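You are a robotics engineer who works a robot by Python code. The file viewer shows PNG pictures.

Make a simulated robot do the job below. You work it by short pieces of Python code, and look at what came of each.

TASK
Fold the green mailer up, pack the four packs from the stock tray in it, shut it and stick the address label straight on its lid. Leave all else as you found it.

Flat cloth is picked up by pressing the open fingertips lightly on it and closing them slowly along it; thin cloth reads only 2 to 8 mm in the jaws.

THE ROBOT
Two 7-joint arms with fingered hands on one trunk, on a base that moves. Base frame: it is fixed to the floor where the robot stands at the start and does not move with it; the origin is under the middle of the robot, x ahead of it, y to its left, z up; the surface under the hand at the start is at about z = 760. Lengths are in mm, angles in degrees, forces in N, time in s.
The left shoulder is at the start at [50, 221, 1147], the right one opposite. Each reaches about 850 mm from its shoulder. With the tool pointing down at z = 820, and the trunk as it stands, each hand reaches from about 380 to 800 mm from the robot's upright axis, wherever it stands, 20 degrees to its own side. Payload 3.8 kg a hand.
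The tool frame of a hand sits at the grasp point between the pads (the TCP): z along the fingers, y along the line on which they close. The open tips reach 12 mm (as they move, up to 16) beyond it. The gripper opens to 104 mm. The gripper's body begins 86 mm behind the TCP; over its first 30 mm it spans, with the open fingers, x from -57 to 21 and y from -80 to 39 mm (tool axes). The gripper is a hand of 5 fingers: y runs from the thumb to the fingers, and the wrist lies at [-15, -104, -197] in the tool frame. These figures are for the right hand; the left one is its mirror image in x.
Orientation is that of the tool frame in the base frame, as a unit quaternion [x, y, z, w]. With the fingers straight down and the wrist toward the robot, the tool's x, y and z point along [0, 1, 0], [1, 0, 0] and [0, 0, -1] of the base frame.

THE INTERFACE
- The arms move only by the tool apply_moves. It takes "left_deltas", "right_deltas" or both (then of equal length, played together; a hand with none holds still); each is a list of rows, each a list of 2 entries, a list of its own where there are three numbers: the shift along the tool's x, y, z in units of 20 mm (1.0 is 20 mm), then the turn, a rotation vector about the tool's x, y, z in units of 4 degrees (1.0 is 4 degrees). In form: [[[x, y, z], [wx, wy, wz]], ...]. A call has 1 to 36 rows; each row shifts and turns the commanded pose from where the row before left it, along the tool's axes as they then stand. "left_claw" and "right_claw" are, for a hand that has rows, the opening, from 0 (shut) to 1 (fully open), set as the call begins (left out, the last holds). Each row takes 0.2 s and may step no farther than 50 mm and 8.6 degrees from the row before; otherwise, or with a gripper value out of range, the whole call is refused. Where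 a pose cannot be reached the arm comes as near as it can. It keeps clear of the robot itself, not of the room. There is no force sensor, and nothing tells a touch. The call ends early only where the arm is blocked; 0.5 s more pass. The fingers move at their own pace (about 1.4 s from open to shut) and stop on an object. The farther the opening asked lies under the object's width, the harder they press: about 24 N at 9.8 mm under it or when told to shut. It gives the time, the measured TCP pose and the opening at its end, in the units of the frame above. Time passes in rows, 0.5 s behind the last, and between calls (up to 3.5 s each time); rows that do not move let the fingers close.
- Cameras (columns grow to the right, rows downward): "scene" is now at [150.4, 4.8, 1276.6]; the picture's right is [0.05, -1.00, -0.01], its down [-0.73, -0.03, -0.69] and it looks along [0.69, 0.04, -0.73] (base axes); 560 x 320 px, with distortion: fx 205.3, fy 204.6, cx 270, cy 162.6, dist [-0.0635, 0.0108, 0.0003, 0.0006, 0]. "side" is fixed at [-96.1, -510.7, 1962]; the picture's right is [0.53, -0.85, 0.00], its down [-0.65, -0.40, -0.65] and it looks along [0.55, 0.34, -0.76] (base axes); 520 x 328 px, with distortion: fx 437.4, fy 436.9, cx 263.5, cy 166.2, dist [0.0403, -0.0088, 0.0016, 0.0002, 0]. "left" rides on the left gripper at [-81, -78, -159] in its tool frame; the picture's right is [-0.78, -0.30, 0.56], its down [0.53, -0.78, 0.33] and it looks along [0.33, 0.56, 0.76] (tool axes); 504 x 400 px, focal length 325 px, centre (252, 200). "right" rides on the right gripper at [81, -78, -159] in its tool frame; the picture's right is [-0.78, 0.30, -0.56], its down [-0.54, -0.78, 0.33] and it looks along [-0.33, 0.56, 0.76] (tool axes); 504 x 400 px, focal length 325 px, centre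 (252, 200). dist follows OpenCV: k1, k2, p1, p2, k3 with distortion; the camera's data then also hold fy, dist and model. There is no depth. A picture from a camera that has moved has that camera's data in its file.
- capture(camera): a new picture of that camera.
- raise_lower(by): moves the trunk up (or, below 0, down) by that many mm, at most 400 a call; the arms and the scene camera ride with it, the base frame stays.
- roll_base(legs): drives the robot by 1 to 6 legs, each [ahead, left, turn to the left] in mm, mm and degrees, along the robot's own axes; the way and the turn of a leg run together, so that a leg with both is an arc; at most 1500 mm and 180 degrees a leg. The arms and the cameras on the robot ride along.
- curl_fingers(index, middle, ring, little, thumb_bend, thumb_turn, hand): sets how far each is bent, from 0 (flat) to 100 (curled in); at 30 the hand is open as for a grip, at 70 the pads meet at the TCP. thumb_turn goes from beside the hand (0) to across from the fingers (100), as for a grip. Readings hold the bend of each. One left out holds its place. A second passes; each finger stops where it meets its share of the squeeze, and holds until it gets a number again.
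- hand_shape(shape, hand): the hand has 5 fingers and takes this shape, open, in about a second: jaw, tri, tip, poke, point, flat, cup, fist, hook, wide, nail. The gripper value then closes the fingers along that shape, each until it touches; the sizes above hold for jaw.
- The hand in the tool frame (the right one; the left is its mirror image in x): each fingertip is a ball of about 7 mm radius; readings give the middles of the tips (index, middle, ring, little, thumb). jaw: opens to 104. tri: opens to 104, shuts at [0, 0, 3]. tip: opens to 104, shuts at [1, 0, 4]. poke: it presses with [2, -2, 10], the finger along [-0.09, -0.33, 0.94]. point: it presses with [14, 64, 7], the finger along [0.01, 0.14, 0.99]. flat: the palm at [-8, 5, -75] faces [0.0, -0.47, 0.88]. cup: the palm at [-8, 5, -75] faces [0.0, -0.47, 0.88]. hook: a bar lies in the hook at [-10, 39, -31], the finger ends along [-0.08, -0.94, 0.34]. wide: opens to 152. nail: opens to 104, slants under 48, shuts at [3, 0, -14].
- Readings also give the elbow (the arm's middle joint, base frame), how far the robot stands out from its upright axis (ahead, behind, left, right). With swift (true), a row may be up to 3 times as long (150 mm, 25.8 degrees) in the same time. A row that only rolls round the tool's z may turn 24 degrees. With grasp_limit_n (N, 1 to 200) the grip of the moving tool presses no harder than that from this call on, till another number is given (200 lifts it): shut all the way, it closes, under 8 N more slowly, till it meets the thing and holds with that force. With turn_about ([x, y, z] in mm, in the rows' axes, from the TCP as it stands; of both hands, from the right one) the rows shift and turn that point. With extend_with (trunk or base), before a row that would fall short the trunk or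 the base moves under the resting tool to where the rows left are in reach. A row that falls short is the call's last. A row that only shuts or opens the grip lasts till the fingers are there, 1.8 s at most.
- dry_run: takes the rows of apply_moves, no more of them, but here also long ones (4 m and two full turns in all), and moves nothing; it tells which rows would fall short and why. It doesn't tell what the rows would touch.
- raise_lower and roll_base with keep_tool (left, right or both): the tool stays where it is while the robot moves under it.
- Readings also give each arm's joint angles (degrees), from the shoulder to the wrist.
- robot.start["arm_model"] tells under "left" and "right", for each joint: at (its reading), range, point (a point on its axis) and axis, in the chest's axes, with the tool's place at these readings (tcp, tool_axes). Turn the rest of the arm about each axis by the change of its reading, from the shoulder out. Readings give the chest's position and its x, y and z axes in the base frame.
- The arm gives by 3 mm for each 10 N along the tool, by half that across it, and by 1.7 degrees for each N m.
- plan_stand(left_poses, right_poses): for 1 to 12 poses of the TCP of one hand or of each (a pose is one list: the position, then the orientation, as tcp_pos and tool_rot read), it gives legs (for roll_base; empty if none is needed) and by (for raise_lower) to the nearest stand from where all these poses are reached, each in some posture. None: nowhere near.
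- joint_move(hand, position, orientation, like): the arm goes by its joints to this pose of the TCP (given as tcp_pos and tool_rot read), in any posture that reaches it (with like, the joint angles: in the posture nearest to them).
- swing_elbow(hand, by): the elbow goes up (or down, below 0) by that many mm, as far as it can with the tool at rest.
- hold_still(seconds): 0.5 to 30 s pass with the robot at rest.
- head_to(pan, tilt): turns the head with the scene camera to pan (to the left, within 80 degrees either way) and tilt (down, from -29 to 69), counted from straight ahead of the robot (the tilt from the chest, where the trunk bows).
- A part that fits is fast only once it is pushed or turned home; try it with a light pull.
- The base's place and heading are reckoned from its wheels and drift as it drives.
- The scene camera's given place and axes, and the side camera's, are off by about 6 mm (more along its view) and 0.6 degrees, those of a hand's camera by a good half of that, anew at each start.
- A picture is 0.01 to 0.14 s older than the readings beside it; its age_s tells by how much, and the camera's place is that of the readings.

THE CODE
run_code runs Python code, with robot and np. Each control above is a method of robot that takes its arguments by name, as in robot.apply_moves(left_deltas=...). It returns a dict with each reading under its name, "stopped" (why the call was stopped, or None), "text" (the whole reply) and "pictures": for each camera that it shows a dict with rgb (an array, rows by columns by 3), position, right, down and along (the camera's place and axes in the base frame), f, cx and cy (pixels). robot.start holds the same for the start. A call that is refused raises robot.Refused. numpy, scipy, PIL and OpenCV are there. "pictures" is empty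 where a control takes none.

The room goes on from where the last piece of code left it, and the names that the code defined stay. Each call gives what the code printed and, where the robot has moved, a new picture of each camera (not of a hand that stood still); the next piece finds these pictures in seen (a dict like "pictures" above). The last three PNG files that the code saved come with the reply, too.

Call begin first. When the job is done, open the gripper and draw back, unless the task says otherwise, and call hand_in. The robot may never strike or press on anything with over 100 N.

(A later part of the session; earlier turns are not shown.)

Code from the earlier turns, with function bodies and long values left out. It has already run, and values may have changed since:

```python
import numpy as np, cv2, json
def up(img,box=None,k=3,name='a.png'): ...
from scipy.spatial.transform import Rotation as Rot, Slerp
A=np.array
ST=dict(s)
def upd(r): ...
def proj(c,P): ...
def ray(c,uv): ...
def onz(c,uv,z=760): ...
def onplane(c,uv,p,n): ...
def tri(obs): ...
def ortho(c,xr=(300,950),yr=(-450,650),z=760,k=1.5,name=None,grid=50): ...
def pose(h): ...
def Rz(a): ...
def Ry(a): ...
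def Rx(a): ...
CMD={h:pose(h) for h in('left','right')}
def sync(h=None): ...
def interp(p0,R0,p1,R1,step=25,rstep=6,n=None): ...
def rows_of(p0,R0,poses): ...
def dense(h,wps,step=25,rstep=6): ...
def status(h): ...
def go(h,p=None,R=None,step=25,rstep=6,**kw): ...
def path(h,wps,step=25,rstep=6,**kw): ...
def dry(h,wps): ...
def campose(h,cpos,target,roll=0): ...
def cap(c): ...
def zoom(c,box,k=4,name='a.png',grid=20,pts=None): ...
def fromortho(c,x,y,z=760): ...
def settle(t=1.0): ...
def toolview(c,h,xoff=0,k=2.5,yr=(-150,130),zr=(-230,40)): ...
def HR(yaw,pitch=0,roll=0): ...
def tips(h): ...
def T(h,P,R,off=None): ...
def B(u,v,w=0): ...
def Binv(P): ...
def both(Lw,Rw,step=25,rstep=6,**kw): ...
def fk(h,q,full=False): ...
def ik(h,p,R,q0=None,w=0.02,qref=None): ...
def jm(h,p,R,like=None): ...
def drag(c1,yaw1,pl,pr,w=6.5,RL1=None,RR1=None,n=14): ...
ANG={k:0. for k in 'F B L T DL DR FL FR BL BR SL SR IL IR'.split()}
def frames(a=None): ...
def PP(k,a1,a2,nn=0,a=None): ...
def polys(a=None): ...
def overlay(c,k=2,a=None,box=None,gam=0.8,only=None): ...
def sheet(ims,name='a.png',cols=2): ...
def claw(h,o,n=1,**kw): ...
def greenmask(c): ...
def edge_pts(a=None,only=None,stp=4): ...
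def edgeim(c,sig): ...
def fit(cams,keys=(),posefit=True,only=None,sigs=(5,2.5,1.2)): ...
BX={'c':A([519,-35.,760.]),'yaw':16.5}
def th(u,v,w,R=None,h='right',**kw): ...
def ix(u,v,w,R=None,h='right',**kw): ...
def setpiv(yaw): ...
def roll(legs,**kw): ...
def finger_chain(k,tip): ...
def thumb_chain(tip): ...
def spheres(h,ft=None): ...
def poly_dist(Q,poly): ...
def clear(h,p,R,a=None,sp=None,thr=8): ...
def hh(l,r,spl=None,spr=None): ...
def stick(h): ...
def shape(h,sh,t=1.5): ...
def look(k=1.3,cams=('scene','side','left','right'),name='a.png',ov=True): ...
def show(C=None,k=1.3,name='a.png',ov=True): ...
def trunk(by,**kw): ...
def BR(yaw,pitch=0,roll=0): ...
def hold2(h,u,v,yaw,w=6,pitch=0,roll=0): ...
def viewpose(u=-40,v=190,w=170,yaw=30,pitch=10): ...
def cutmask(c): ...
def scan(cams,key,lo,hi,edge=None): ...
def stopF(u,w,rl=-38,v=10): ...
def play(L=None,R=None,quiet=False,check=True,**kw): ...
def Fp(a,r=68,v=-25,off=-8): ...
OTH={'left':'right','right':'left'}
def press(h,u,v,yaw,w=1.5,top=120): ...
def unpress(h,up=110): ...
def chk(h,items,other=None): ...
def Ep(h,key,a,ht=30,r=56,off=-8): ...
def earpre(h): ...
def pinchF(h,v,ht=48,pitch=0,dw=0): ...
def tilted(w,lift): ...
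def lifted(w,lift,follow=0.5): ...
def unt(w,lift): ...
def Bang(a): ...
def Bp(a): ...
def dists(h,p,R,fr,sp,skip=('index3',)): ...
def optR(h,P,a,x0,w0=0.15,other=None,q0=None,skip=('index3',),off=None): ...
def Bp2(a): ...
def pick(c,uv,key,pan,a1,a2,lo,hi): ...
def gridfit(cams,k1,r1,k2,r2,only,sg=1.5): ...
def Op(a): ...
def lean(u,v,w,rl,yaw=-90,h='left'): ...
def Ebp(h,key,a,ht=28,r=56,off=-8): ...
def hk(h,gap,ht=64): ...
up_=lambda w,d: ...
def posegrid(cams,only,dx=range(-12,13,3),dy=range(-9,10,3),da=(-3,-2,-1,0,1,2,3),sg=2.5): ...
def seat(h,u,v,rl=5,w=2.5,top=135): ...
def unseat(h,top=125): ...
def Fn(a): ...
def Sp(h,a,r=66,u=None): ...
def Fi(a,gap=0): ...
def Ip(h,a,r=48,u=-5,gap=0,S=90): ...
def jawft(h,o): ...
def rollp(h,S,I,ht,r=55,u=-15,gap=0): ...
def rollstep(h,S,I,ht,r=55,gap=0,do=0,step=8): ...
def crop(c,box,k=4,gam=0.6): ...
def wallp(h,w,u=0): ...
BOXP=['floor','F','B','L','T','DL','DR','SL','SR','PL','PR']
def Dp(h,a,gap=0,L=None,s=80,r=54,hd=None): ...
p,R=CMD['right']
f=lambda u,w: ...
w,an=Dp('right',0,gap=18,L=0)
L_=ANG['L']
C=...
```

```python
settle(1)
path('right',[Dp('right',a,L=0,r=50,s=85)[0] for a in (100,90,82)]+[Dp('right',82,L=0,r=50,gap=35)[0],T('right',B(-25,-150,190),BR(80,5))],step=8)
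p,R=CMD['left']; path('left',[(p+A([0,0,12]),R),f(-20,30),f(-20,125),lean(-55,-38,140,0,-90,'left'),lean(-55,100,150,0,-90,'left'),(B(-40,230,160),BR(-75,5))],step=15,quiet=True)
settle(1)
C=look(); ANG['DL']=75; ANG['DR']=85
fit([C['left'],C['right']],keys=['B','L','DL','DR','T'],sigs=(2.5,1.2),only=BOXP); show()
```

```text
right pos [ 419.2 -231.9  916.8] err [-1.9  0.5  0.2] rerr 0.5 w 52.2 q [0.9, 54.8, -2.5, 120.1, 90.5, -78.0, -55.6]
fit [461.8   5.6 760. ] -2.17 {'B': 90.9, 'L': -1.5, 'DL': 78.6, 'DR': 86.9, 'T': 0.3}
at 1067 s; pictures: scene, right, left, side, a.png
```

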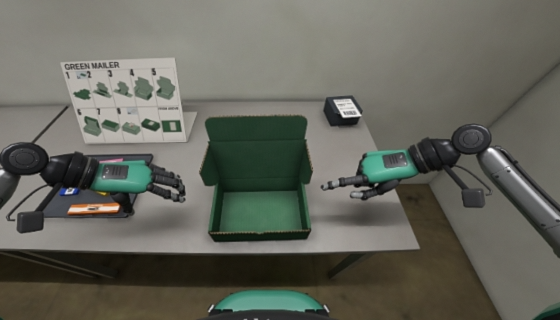

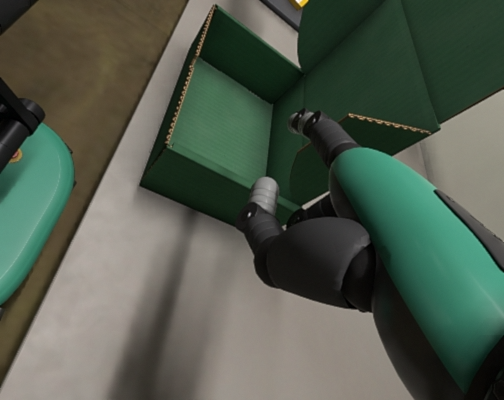

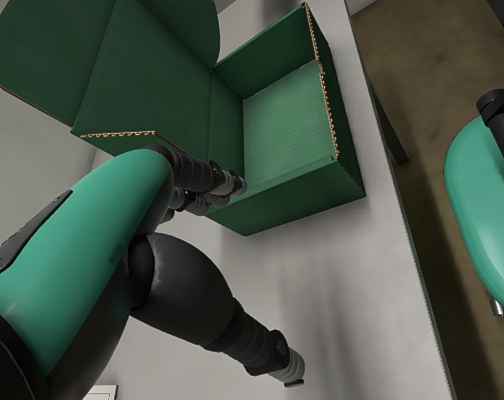

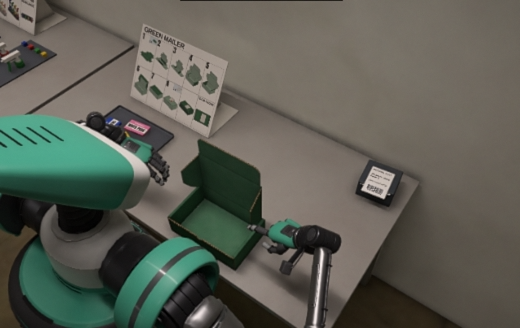

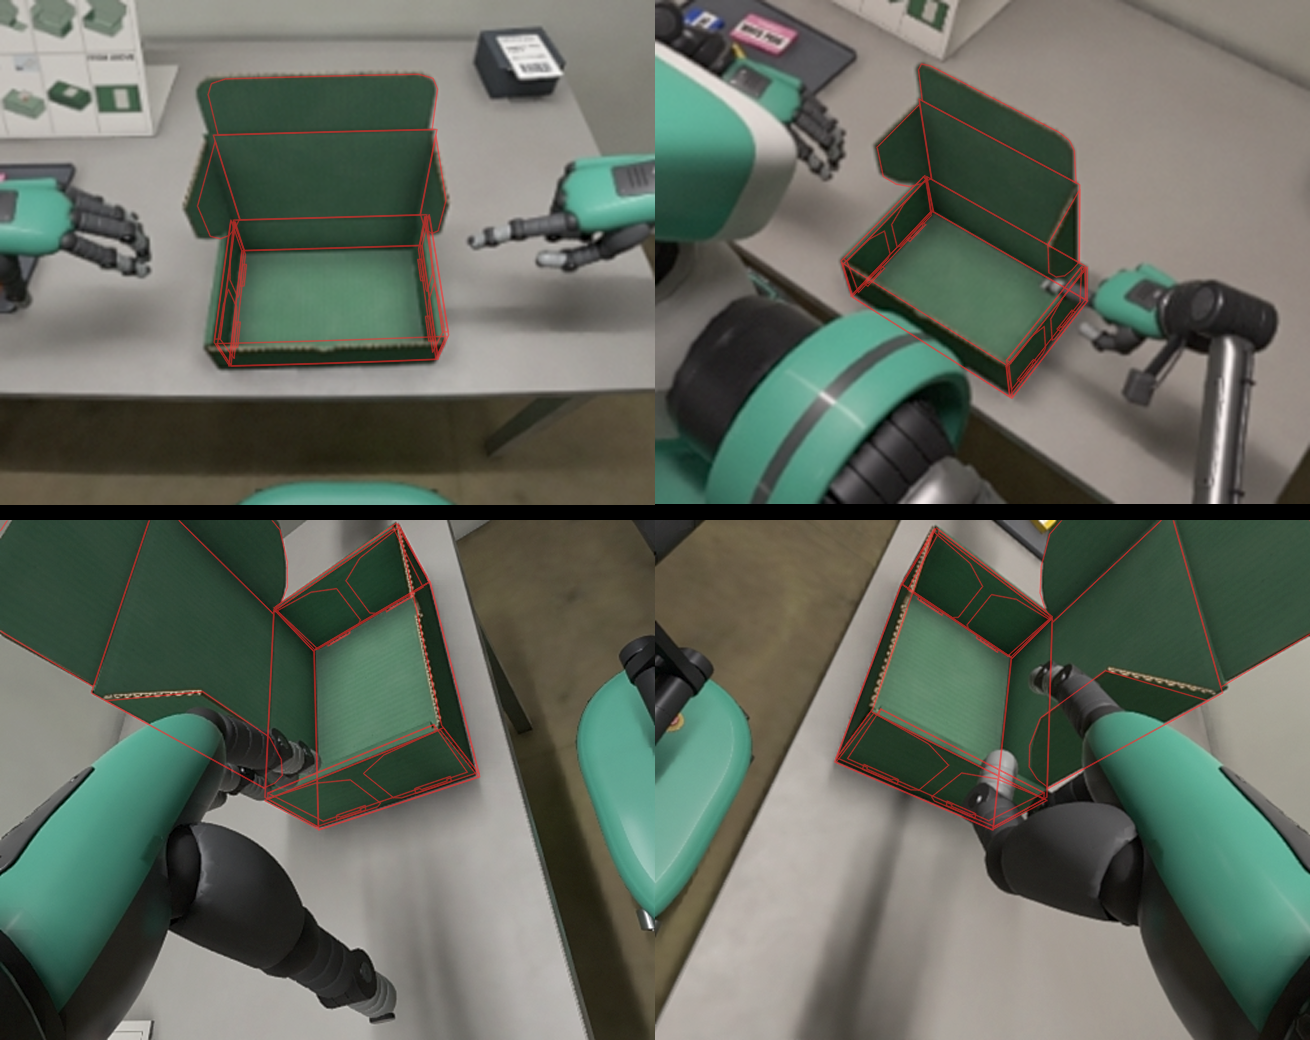

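```python
ANG['DL']=78; ANG['DR']=86; ANG['B']=90; ANG['L']=-0.6
shape('right','jaw'); claw('right',40/104,n=4); settle(1)
def Tp(L,Tt,v=-45,r=46,dp=0,back=0):
    an={'L':L,'T':Tt}; return (PP('T',v,r+back,0,an),BR(0,ANG['B']-90+L+Tt+dp)),an
sl=lean(-22,35,9,3,-72,'left'); print(clear('left',*sl,thr=15))
tseq=[(-0.6,0),(-8,8),(-18,22),(-30,40),(-40,60),(-45,80),(-45,100)]
chk('right',[('pre',)+Tp(-0.6,0,back=50)]+[(str(s),)+Tp(*s) for s in tseq],other=sl)
```

```text
right jaw [[5.8, 57.7, 2.2], [-12.2, 59.0, 3.9], [-26.9, 59.0, -0.4], [-42.4, 54.4, -17.4], [0.4, -59.6, 0.4]]
{'floor': ('thumb3', -0.9), 'table': ('thumb3', 1.1)}
pre {} (186, 'wrist', 'thumb3')  [  71   24  -56  115   41 -108   64] 
(-0.6, 0) {} (166, 'wrist', 'thumb3')  [  69   28  -63  117   40 -101   68] 
(-8, 8) {} (174, 'wrist', 'thumb3')  [ 70  28 -64 113  39 -98  66] 
(-18, 22) {} (174, 'palm', 'thumb3')  [ 70  28 -66 111  35 -94  66] 
(-30, 40) {} (167, 'wrist', 'cam')  [ 69  29 -69 110  28 -88  67] 
(-40, 60) {} (131, 'wrist', 'cam')  [ 66  30 -73 111  14 -82  73] 
(-45, 80) {} (80, 'wrist', 'cam')  [ 61  33 -80 114  -9 -78  83] 
(-45, 100) {} (32, 'wrist', 'cam') {'floor': ('thumb3', -0.9), 'table': ('thumb3', 1.1)} [ 56  33 -91 111 -41 -80  98]
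at 1074 s; pictures: scene, right, side
```

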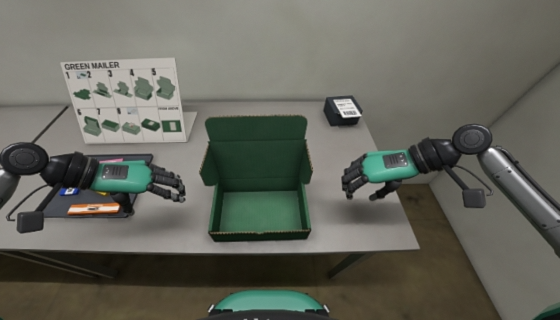

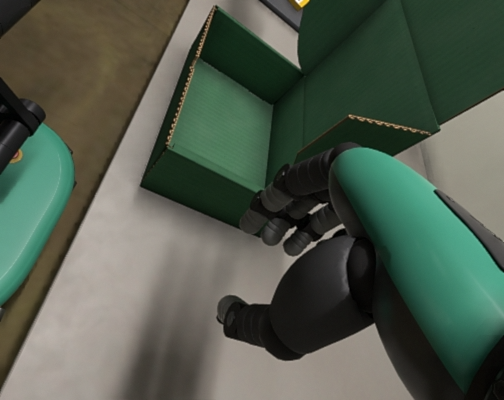

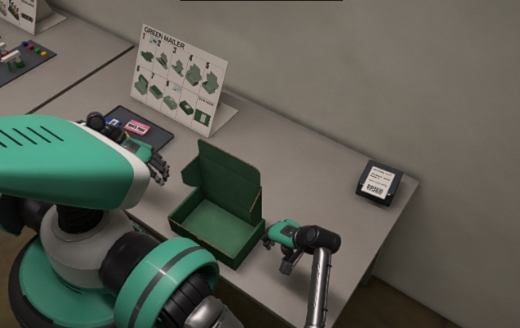

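```python
pre=Tp(-0.6,0,back=55)[0]
wps=[(B(0,-250,260),BR(60,0)),(B(60,-190,345),BR(25,0)),(pre[0]+A([0,0,5]),pre[1]),pre]
d=dry('right',wps+[Tp(*s)[0] for s in tseq])
if 'every row is in reach' in d['text']:
    fl=lambda u,v,w: lean(u,v,w,3,-72,'left')
    path('left',[fl(-50,100,150),fl(-45,35,135),fl(-25,35,110),fl(-22,35,20)],quiet=True); go('left',*fl(-22,35,2.0),step=3); print(Binv(tips('left')).round(1)[[0,1,4]].tolist())
    path('right',wps)
    C=look()
```

```text
every row is in reach
right fingertips at the last pose, as now bent (base frame): [[630.0, -40.0, 994.0], [630.0, -57.0, 995.0], [626.0, -72.0, 997.0], [617.0, -88.0, 1006.0], [598.0, -44.0, 950.0]]
left pos [445.8  40.4 770.6] err [ 1.6 -2.1  5.8] rerr 1.5 w 97.0 q [7.4, 34.9, -37.1, 113.2, 44.4, -56.4, -29.3]
[[-2.5, -21.3, 9.0], [13.6, -16.3, 10.5], [-39.1, 89.6, 6.4]]
right pos [ 544.2  -42.7 1093. ] err [ 1.  -0.2 -0.3] rerr 0.2 w 40.6 q [75.0, 25.6, -59.2, 114.6, 45.0, -106.0, 66.2]
at 1084 s; pictures: scene, right, left, side, a.png
```

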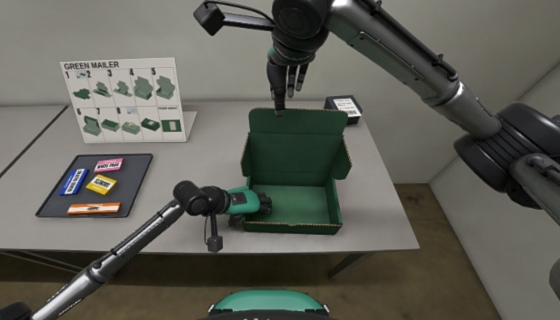

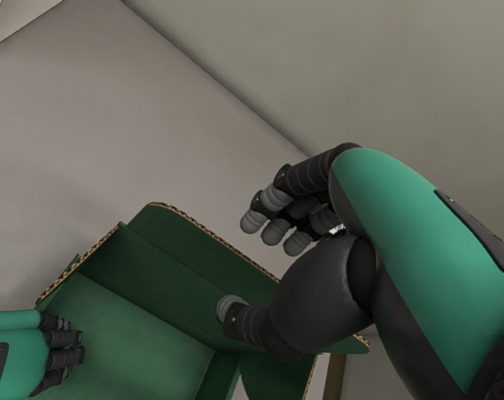

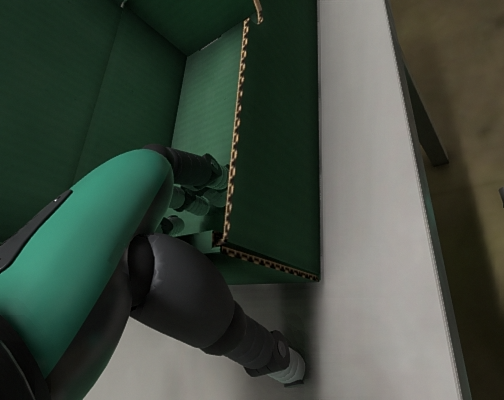

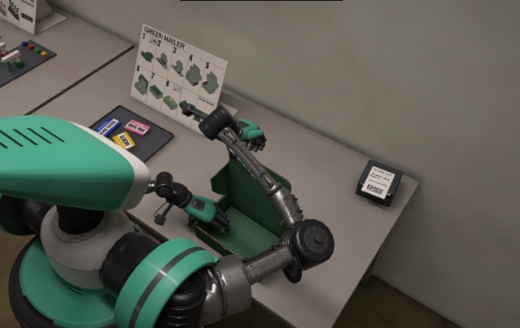

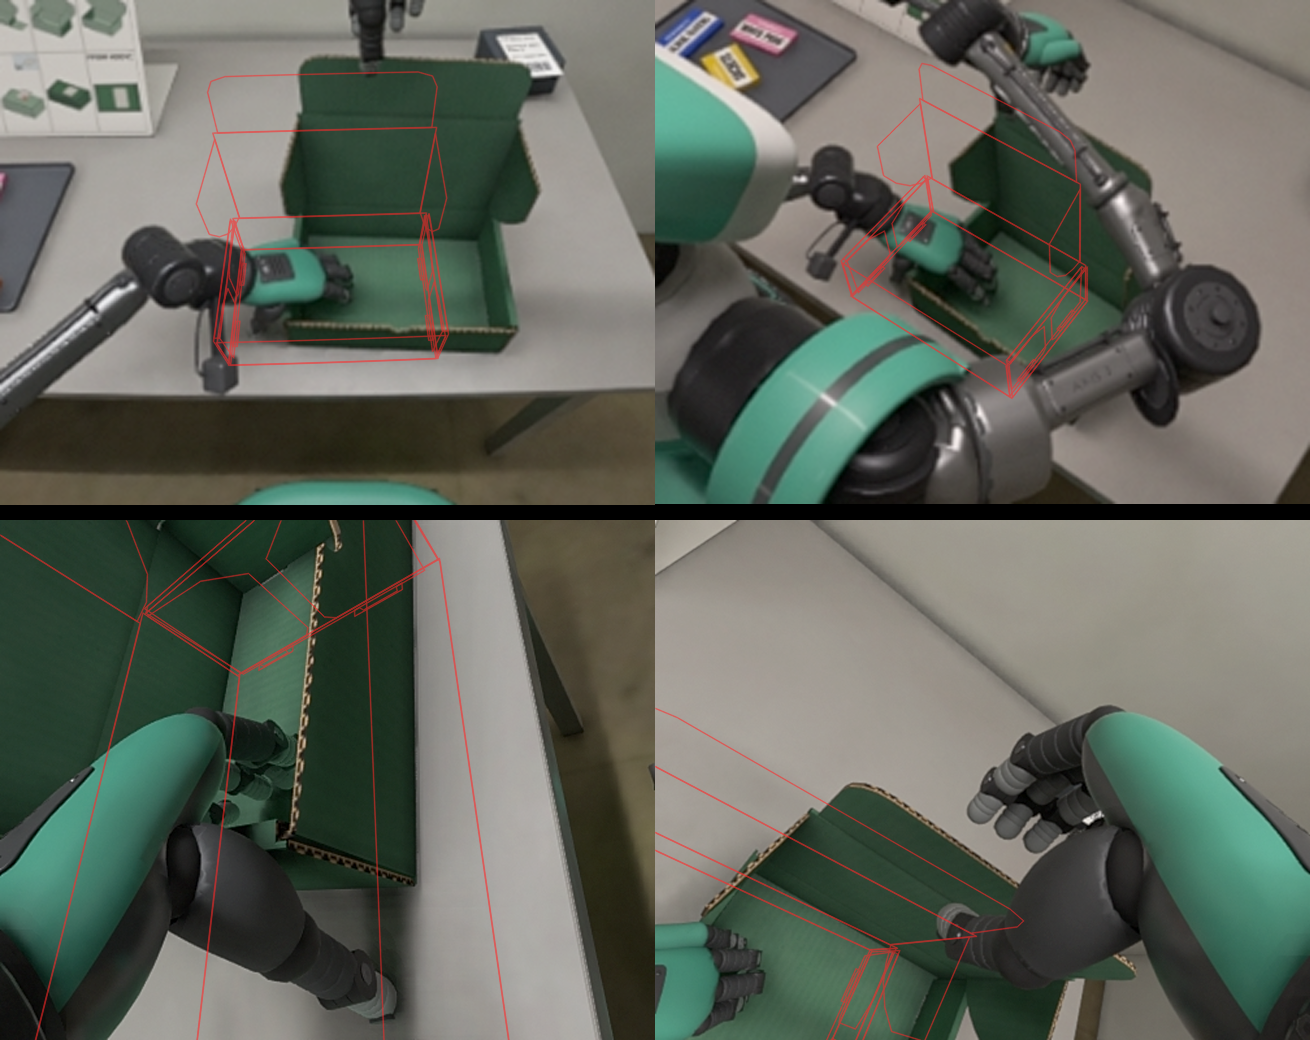

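```python
for w in [fl(-50,100,150),fl(-45,35,135),fl(-25,35,110)]: print(clear('left',*w,thr=10))
BX['c'][:2]=[483,-80]; BX['yaw']=-5
fit([C['side'],C['scene'],C['left'],C['right']],keys=[],sigs=(5,2.5),only=['floor','F','B','L','T','SR','PR'])
fit([C['side'],C['left'],C['right']],keys=['L','DL','DR'],sigs=(2.5,1.2),only=BOXP); show()
```

```text
{}
{}
{}
fit [474.4 -79.5 760. ] -6.85 {}
fit [475.7 -81.2 760. ] -6.66 {'L': 1.0, 'DL': 82.1, 'DR': 76.4}
at 1084 s; pictures: a.png
```

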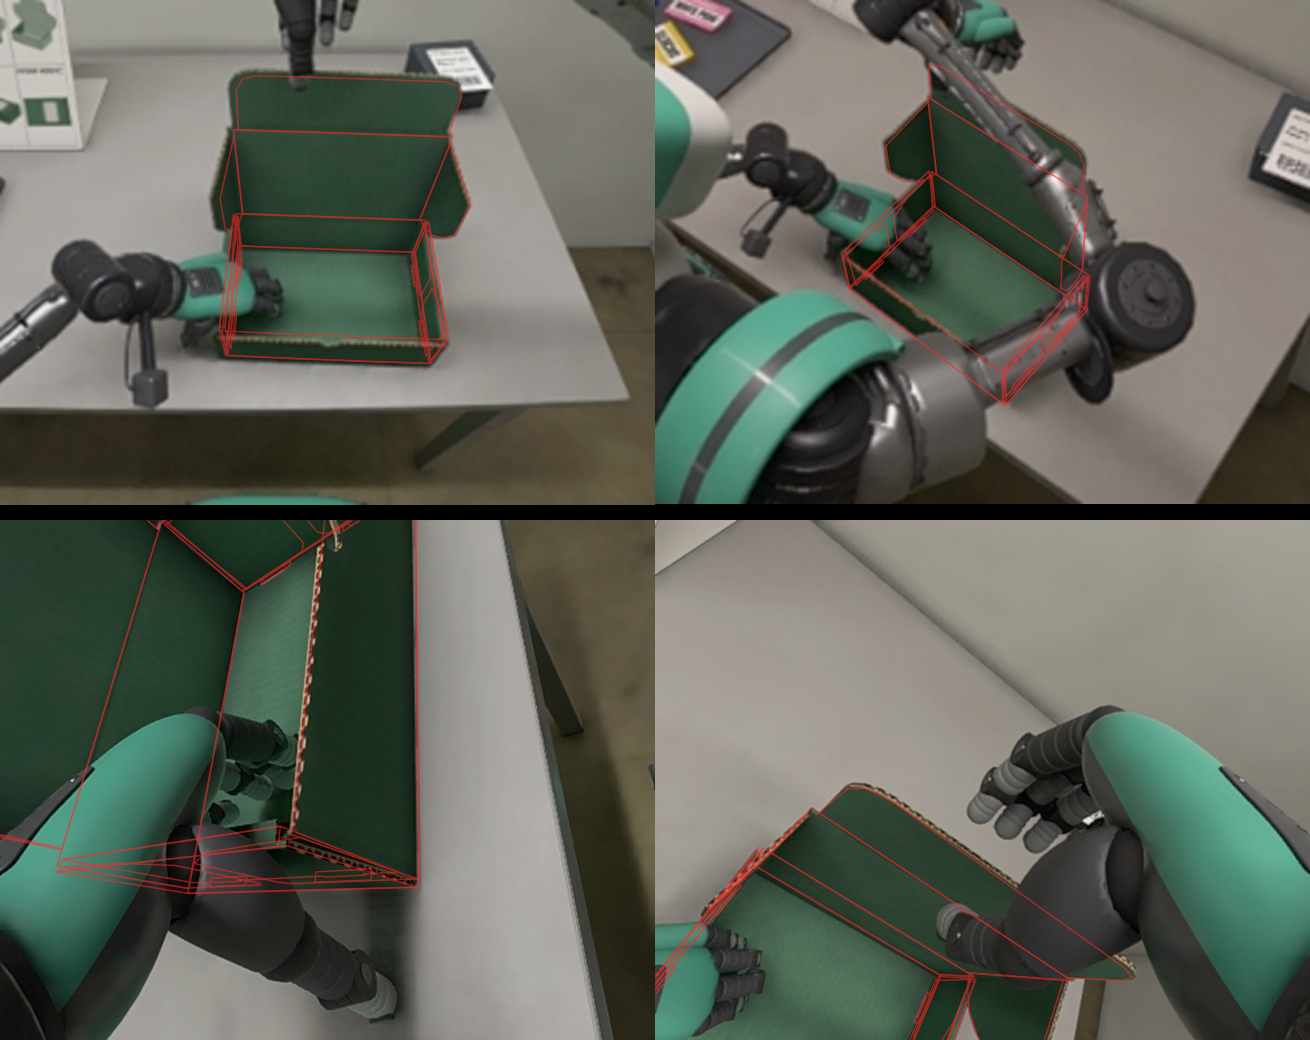

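```python
def safe(h,wps,an=None,thr=6,skip=('floor','table'),sp=None,start=None):
    sp=sp or spheres(h); so=spheres(OTH[h]); out={}; hm=999
    p0=start or CMD[h]; t=[]
    for w in wps: t+=interp(*p0,*w,8,4); p0=w
    for i,w in enumerate(t):
        for k,v in clear(h,*w,an,sp,thr).items():
            if k not in skip and (k not in out or v[1]<out[k][1]): out[k]=v+(round(i/len(t),2),)
        if i%2==0: hm=min(hm,(hh(w,CMD['right'],sp,so) if h=='left' else hh(CMD['left'],w,so,sp))[0])
    print(h,'path clearance',out,'hands',hm); return out
c_,y_=BX['c'].copy(),BX['yaw']; BX['c']=A([461.8,5.6,760]); BX['yaw']=-2.17
safe('left',[fl(-50,100,150),fl(-45,35,135)],start=(B(-40,230,160),BR(-75,5)))
BX['c'],BX['yaw']=c_,y_
p,R=CMD['left']; print(Binv(p))
wl=[(p+A([0,0,110]),R),fl(-35,35,115),fl(-22,35,60),fl(-22,35,20)]
if not [v for v in safe('left',wl).values() if v[1]<1]:
    path('left',wl,step=15,quiet=True); go('left',*fl(-22,35,2.0),step=3); print(Binv(tips('left')).round(1)[[0,1,4]].tolist())
    C=look(); fit([C['side'],C['left'],C['right']],keys=['L','DL','DR'],sigs=(2.5,1.2),only=BOXP)
    go('right',*Tp(ANG['L'],0,back=55)[0]); C=look()
```

```text
left path clearance {'DL': ('little2', -5.8, 0.31)} hands 121
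[-45.65236549 119.18292521   4.82500561]
left path clearance {'PL': ('palm', 5.5, 0.0), 'IL': ('palm', 5.5, 0.0), 'DL': ('palm', -0.3, 0.32)} hands 79
at 1084 s; pictures: none, as the robot has not moved
```

```python
ub=lambda u,v,w: Rz(BX['yaw']).apply([u,v,w])
wl=[(p+ub(0,0,14),R),(p+ub(-14,0,22),R),(p+ub(-14,0,110),R),fl(-50,35,115),fl(-25,35,105),fl(-22,35,20)]
if not [v for v in safe('left',wl).values() if v[1]<1]:
    path('left',wl,step=15,quiet=True); go('left',*fl(-22,35,2.0),step=3); print(Binv(tips('left')).round(1)[[0,1,4]].tolist())
    C=look(); fit([C['side'],C['left'],C['right']],keys=['L','DL','DR'],sigs=(2.5,1.2),only=BOXP)
    go('right',*Tp(ANG['L'],0,back=55)[0]); C=look()
```

```text
left path clearance {'PL': ('palm', 4.6, 0.0), 'IL': ('palm', 4.6, 0.0)} hands 76
left pos [460.7 -45.4 771.2] err [ 0.  -2.3  7.5] rerr 0.9 w 94.5 q [18.5, 22.4, -46.3, 102.8, 40.1, -59.9, -27.9]
[[-3.7, -23.5, 11.0], [11.5, -16.7, 10.8], [-40.2, 89.9, 8.4]]
fit [475.2 -79.6 760. ] -6.26 {'L': 1.0, 'DL': 81.4, 'DR': 78.8}
right pos [ 546.4 -133.  1093. ] err [ 0.6 -0.4 -0.3] rerr 0.1 w 40.6 q [69.9, 40.7, -52.6, 121.8, 46.8, -102.9, 62.3]
at 1093 s; pictures: scene, right, left, side, a.png
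```

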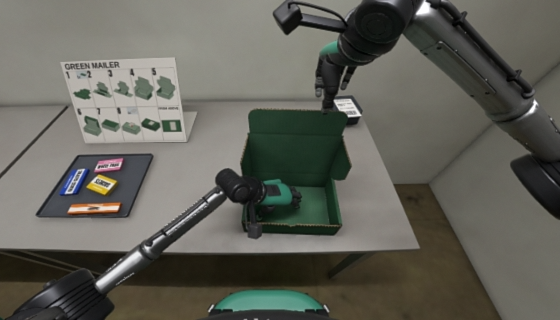

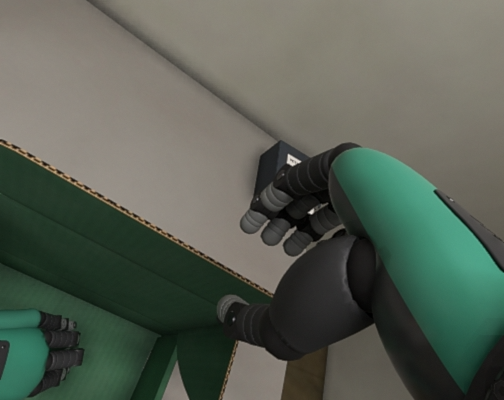

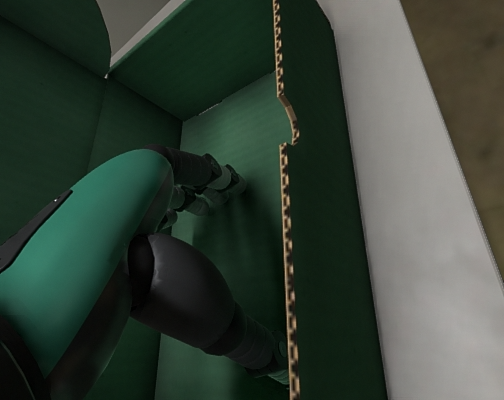

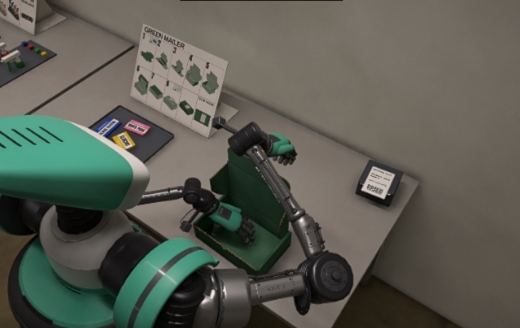

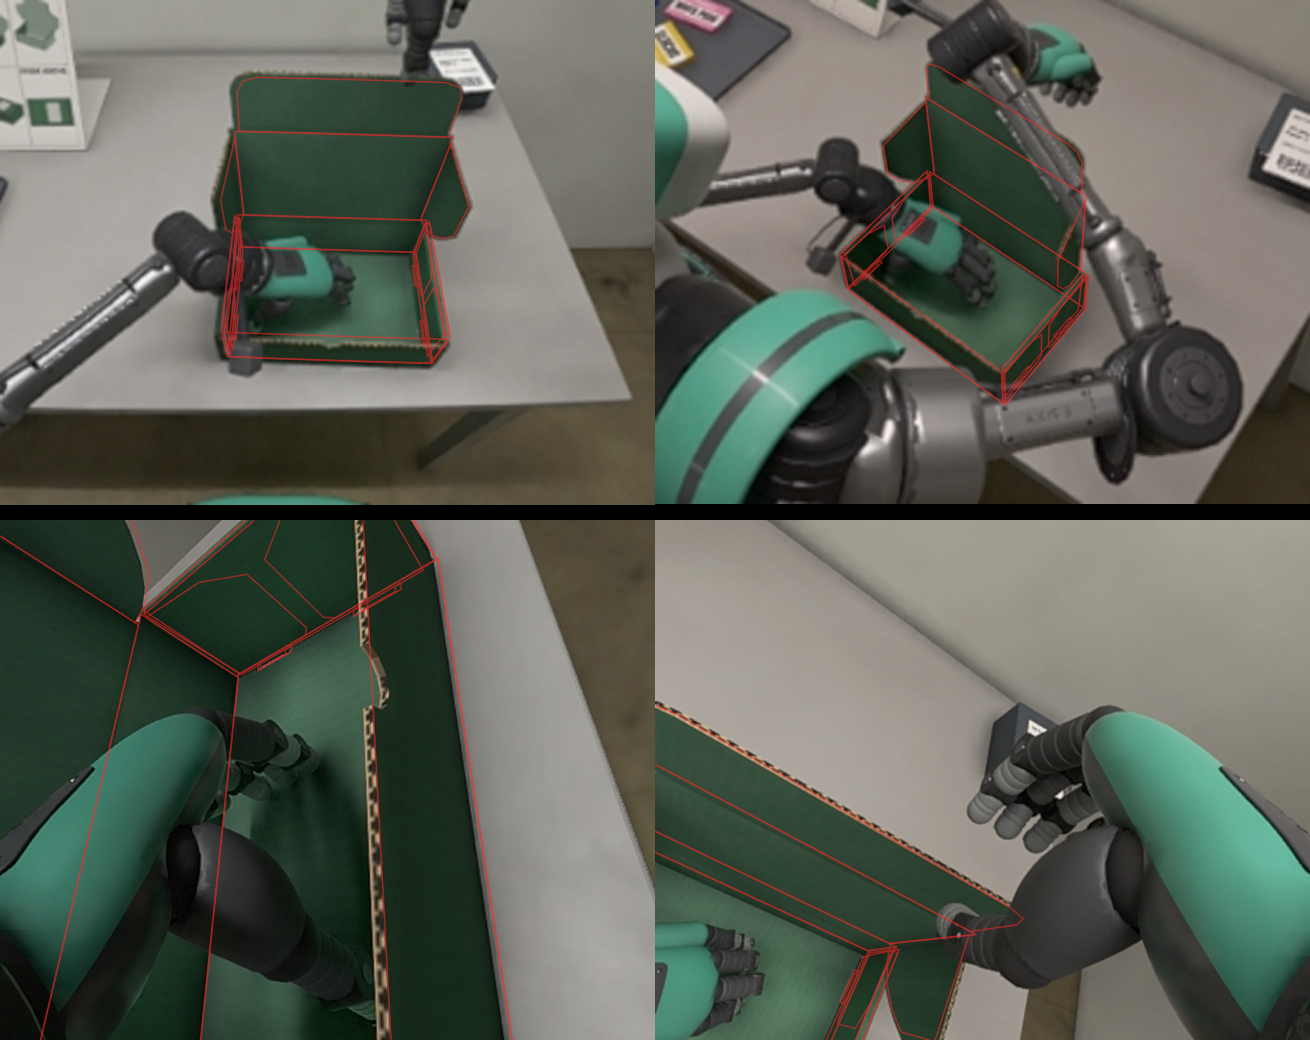

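```python
go('right',*Tp(1,0)[0],step=10)
claw('right',0,n=4,grasp_limit_n=20); settle(1.5); status('right')
assert ST['right_width']<8
path('right',[Tp(*s)[0] for s in [(-8,10),(-18,23),(-30,40)]],step=6,rstep=3)
ANG['L'],ANG['T']=-30,40
C=look(); gridfit([C['side'],C['right']],'L',range(-40,-10,1),'T',range(10,60,2),only=['L','T','DL','DR']); show()
```

```text
right pos [ 546.7 -133.  1038.7] err [-0.2 -0.3  0.4] rerr 0.2 w 40.6 q [64.4, 43.3, -57.0, 122.9, 41.2, -96.5, 64.2]
right pos [ 546.6 -132.7 1038.5] err [-0.3  0.   0.2] rerr 0.1 w 0.0 q [64.5, 43.1, -57.0, 122.8, 41.2, -96.6, 64.2]
right pos [ 618.7 -140.  1025.5] err [0.2 0.6 8.4] rerr 0.7 w 0.0 q [63.6, 40.8, -59.6, 113.1, 30.4, -84.3, 60.4]
[(np.float32(1.3), -23, 16), (np.float32(1.296), -24, 18), (np.float32(1.288), -23, 14)]
at 1103 s; pictures: scene, right, left, side, a.png
```

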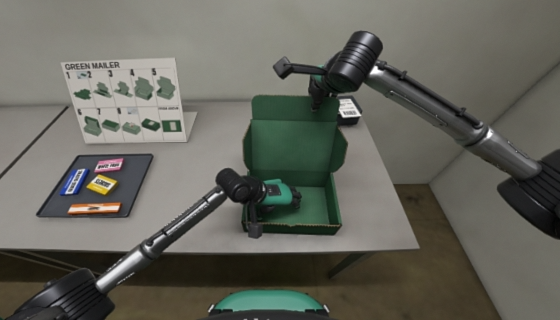

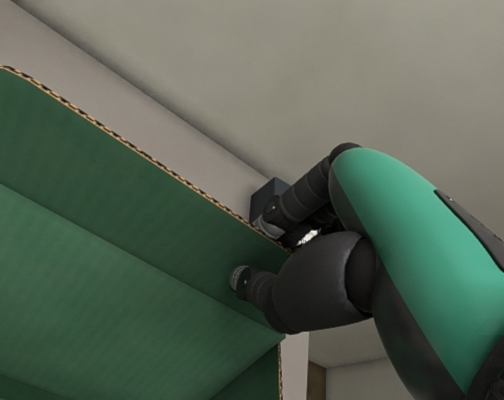

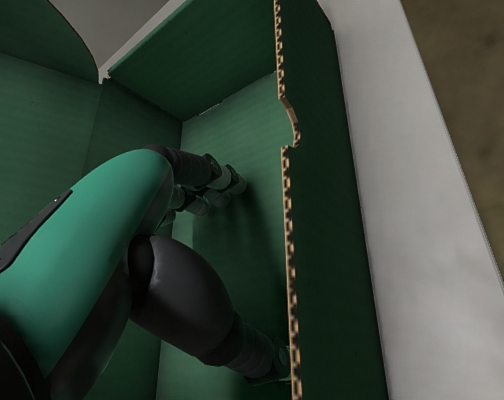

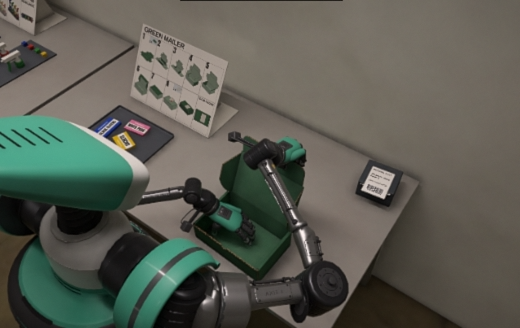

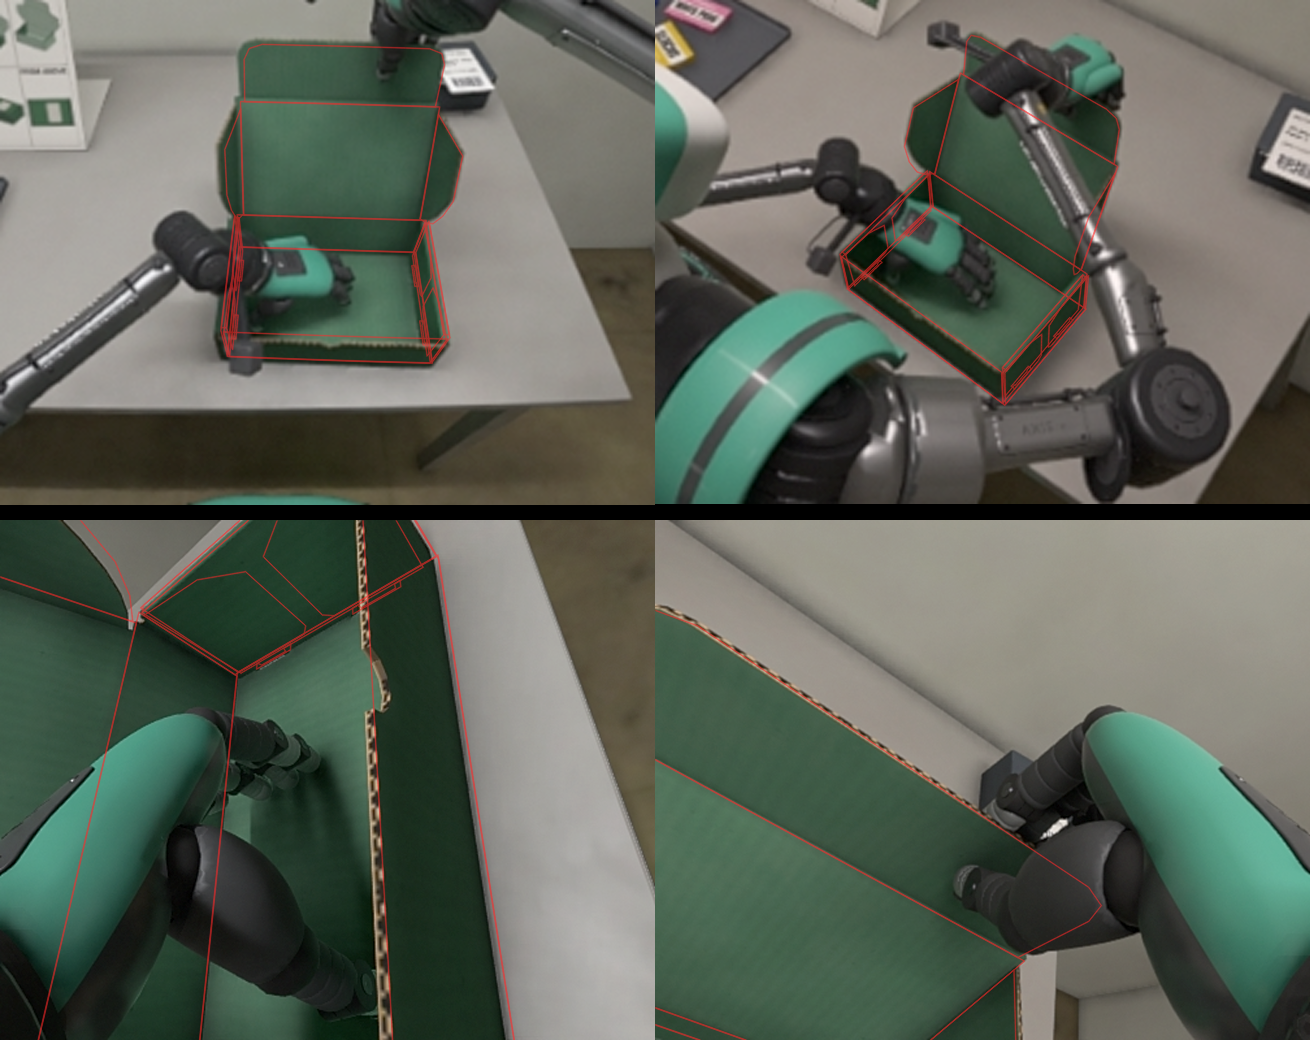

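```python
go('right',*Tp(-28,38,dp=12)[0],step=3,rstep=2); 
go('right',*Tp(-33,50,dp=12)[0],step=3,rstep=2); 
C=look(); ANG['B']=87; gridfit([C['side'],C['right']],'L',range(-45,-10,1),'T',range(10,70,2),only=['L','T','DL','DR']); show()
```

```text
right pos [ 614.5 -140.1 1025. ] err [ 0.7 -0.   5.3] rerr 0.4 w 0.0 q [59.9, 45.0, -63.2, 120.8, 15.7, -79.8, 68.3]
right pos [ 618.8 -139.3 1018.7] err [-1.   1.4  7.1] rerr 0.7 w 0.0 q [56.7, 46.3, -65.5, 122.0, 4.7, -75.7, 72.5]
[(np.float32(1.355), -23, 40), (np.float32(1.354), -24, 40), (np.float32(1.353), -24, 42)]
at 1109 s; pictures: scene, right, side, a.png
```

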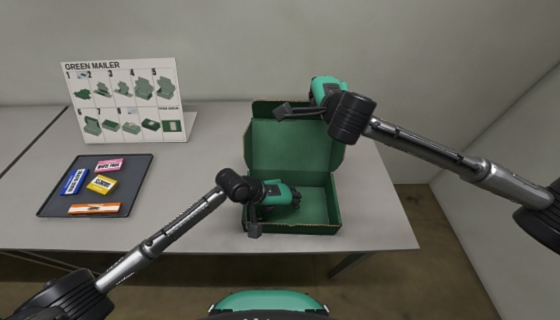

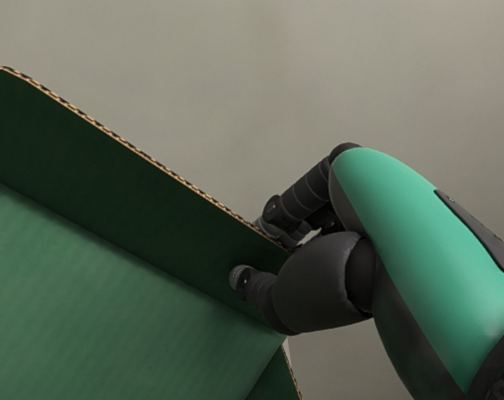

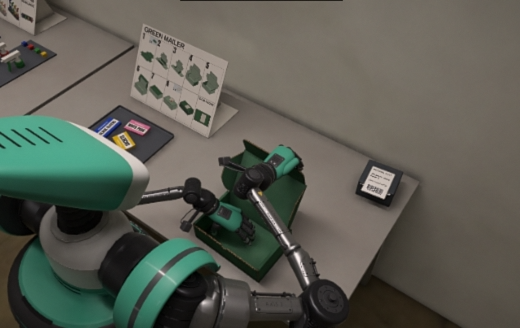

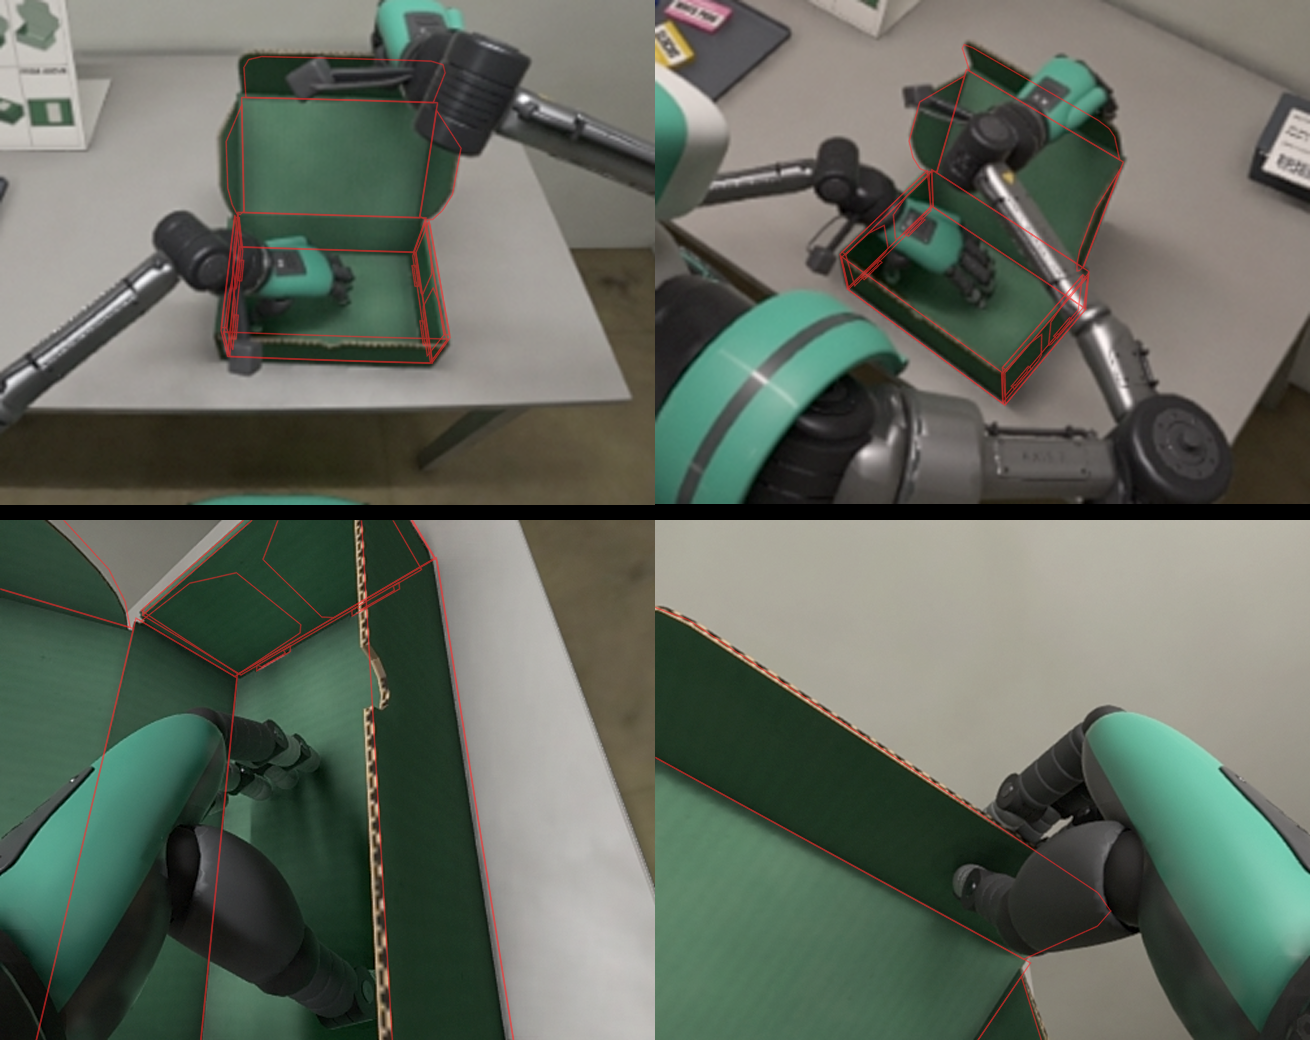

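```python
def tframe(an=None,k='T'):
    o,e1,e2,n,_=frames(an)[k]; Rb=Rz(BX['yaw']); return B(*o),Rb*Rot.from_matrix(A([e1,e2,np.cross(e1,e2)]).T)
fit([C['side'],C['right'],C['left']],keys=['B','L','T'],posefit=False,sigs=(1.2,),only=BOXP)
o,Rt=tframe(); p,R=pose('right'); G=(Rt.inv().apply(p-o),Rt.inv()*R); print(G[0].round(1))
def Tg(B_,L,Tt):
    an={'B':B_,'L':L,'T':Tt}; o,Rt=tframe(an); return (o+Rt.apply(G[0]),Rt*G[1]),an
B0,L0,T0=ANG['B'],ANG['L'],ANG['T']
ts=[(B0,L0,T0),(B0,-32,50),(B0,-40,60),(B0,-48,75),(B0,-52,90),(B0,-52,100)]
chk('right',[(str(np.round(s)),)+Tg(*s) for s in ts]); d=dry('right',[Tg(*s)[0] for s in ts])
```

```text
fit [475.2 -79.6 760. ] -6.26 {'B': 86.9, 'L': -23.1, 'T': 39.6}
[-43.7  41.8   6.8]
[ 87. -23.  40.] {'T': ('thumb3', -7.9)} (123, 'wrist', 'cam')  [ 57  46 -66 122   5 -76  73] 
[ 87. -32.  50.] {'T': ('thumb3', -7.9)} (114, 'wrist', 'cam')  [ 56  45 -67 118   1 -72  74] 
[ 87. -40.  60.] {'T': ('thumb3', -7.9)} (104, 'wrist', 'cam')  [ 55  44 -68 114  -3 -69  76] 
[ 87. -48.  75.] {'T': ('thumb3', -7.9)} (78, 'wrist', 'cam')  [ 52  43 -70 111 -16 -65  83] 
[ 87. -52.  90.] {'T': ('thumb3', -7.9)} (49, 'wrist', 'cam')  [ 47  42 -73 108 -37 -64  94] 
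[ 87. -52. 100.] {'T': ('thumb3', -7.9)} (32, 'wrist', 'cam') {'floor': ('thumb3', -7.4), 'table': ('middle3', -7.1)} [ 45  41 -77 104 -53 -66 105] 
every row is in reach
right fingertips at the last pose, as now bent (base frame): [[660.0, -138.0, 963.0], [659.0, -155.0, 964.0], [654.0, -171.0, 966.0], [642.0, -185.0, 973.0], [652.0, -143.0, 953.0]]
at 1111 s; pictures: scene, side
```

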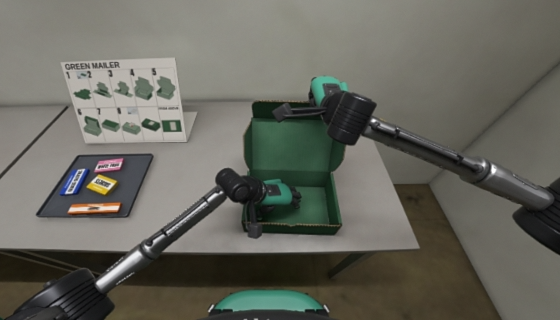

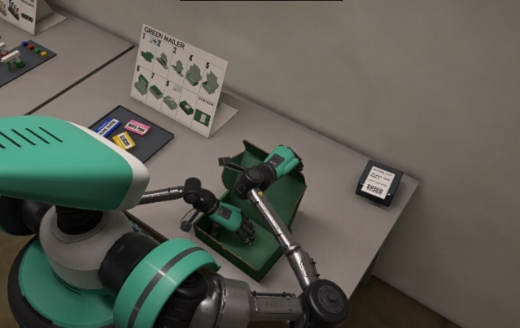

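```python
for s in ts[:4]: go('right',*Tg(*s)[0],step=5,rstep=3)
ANG['L'],ANG['T']=-48,75
C=look(); fit([C['side'],C['right'],C['left']],keys=['B','L','T'],posefit=False,sigs=(2.5,1.2),only=BOXP); show()
```

```text
right pos [ 617.7 -139.4 1019.6] err [-1.1 -0.1  0.9] rerr 0.7 w 0.0 q [56.9, 46.3, -65.3, 122.3, 5.4, -75.9, 71.9]
right pos [ 635.9 -141.9 1008.5] err [-2.  -0.5  1.9] rerr 1.0 w 0.0 q [56.1, 45.1, -66.1, 118.2, 2.0, -71.8, 72.5]
right pos [ 652.  -143.1  995.2] err [-0.9 -0.1  2.3] rerr 0.8 w 0.0 q [56.0, 44.2, -67.8, 114.4, -1.4, -68.4, 74.9]
right pos [ 660.8 -143.   978.2] err [-1.5  1.1  1.9] rerr 0.9 w 0.0 q [52.1, 43.4, -69.8, 111.7, -14.8, -64.7, 81.4]
fit [475.2 -79.6 760. ] -6.26 {'B': 86.1, 'L': -45.8, 'T': 76.0}
at 1118 s; pictures: scene, right, side, a.png
```

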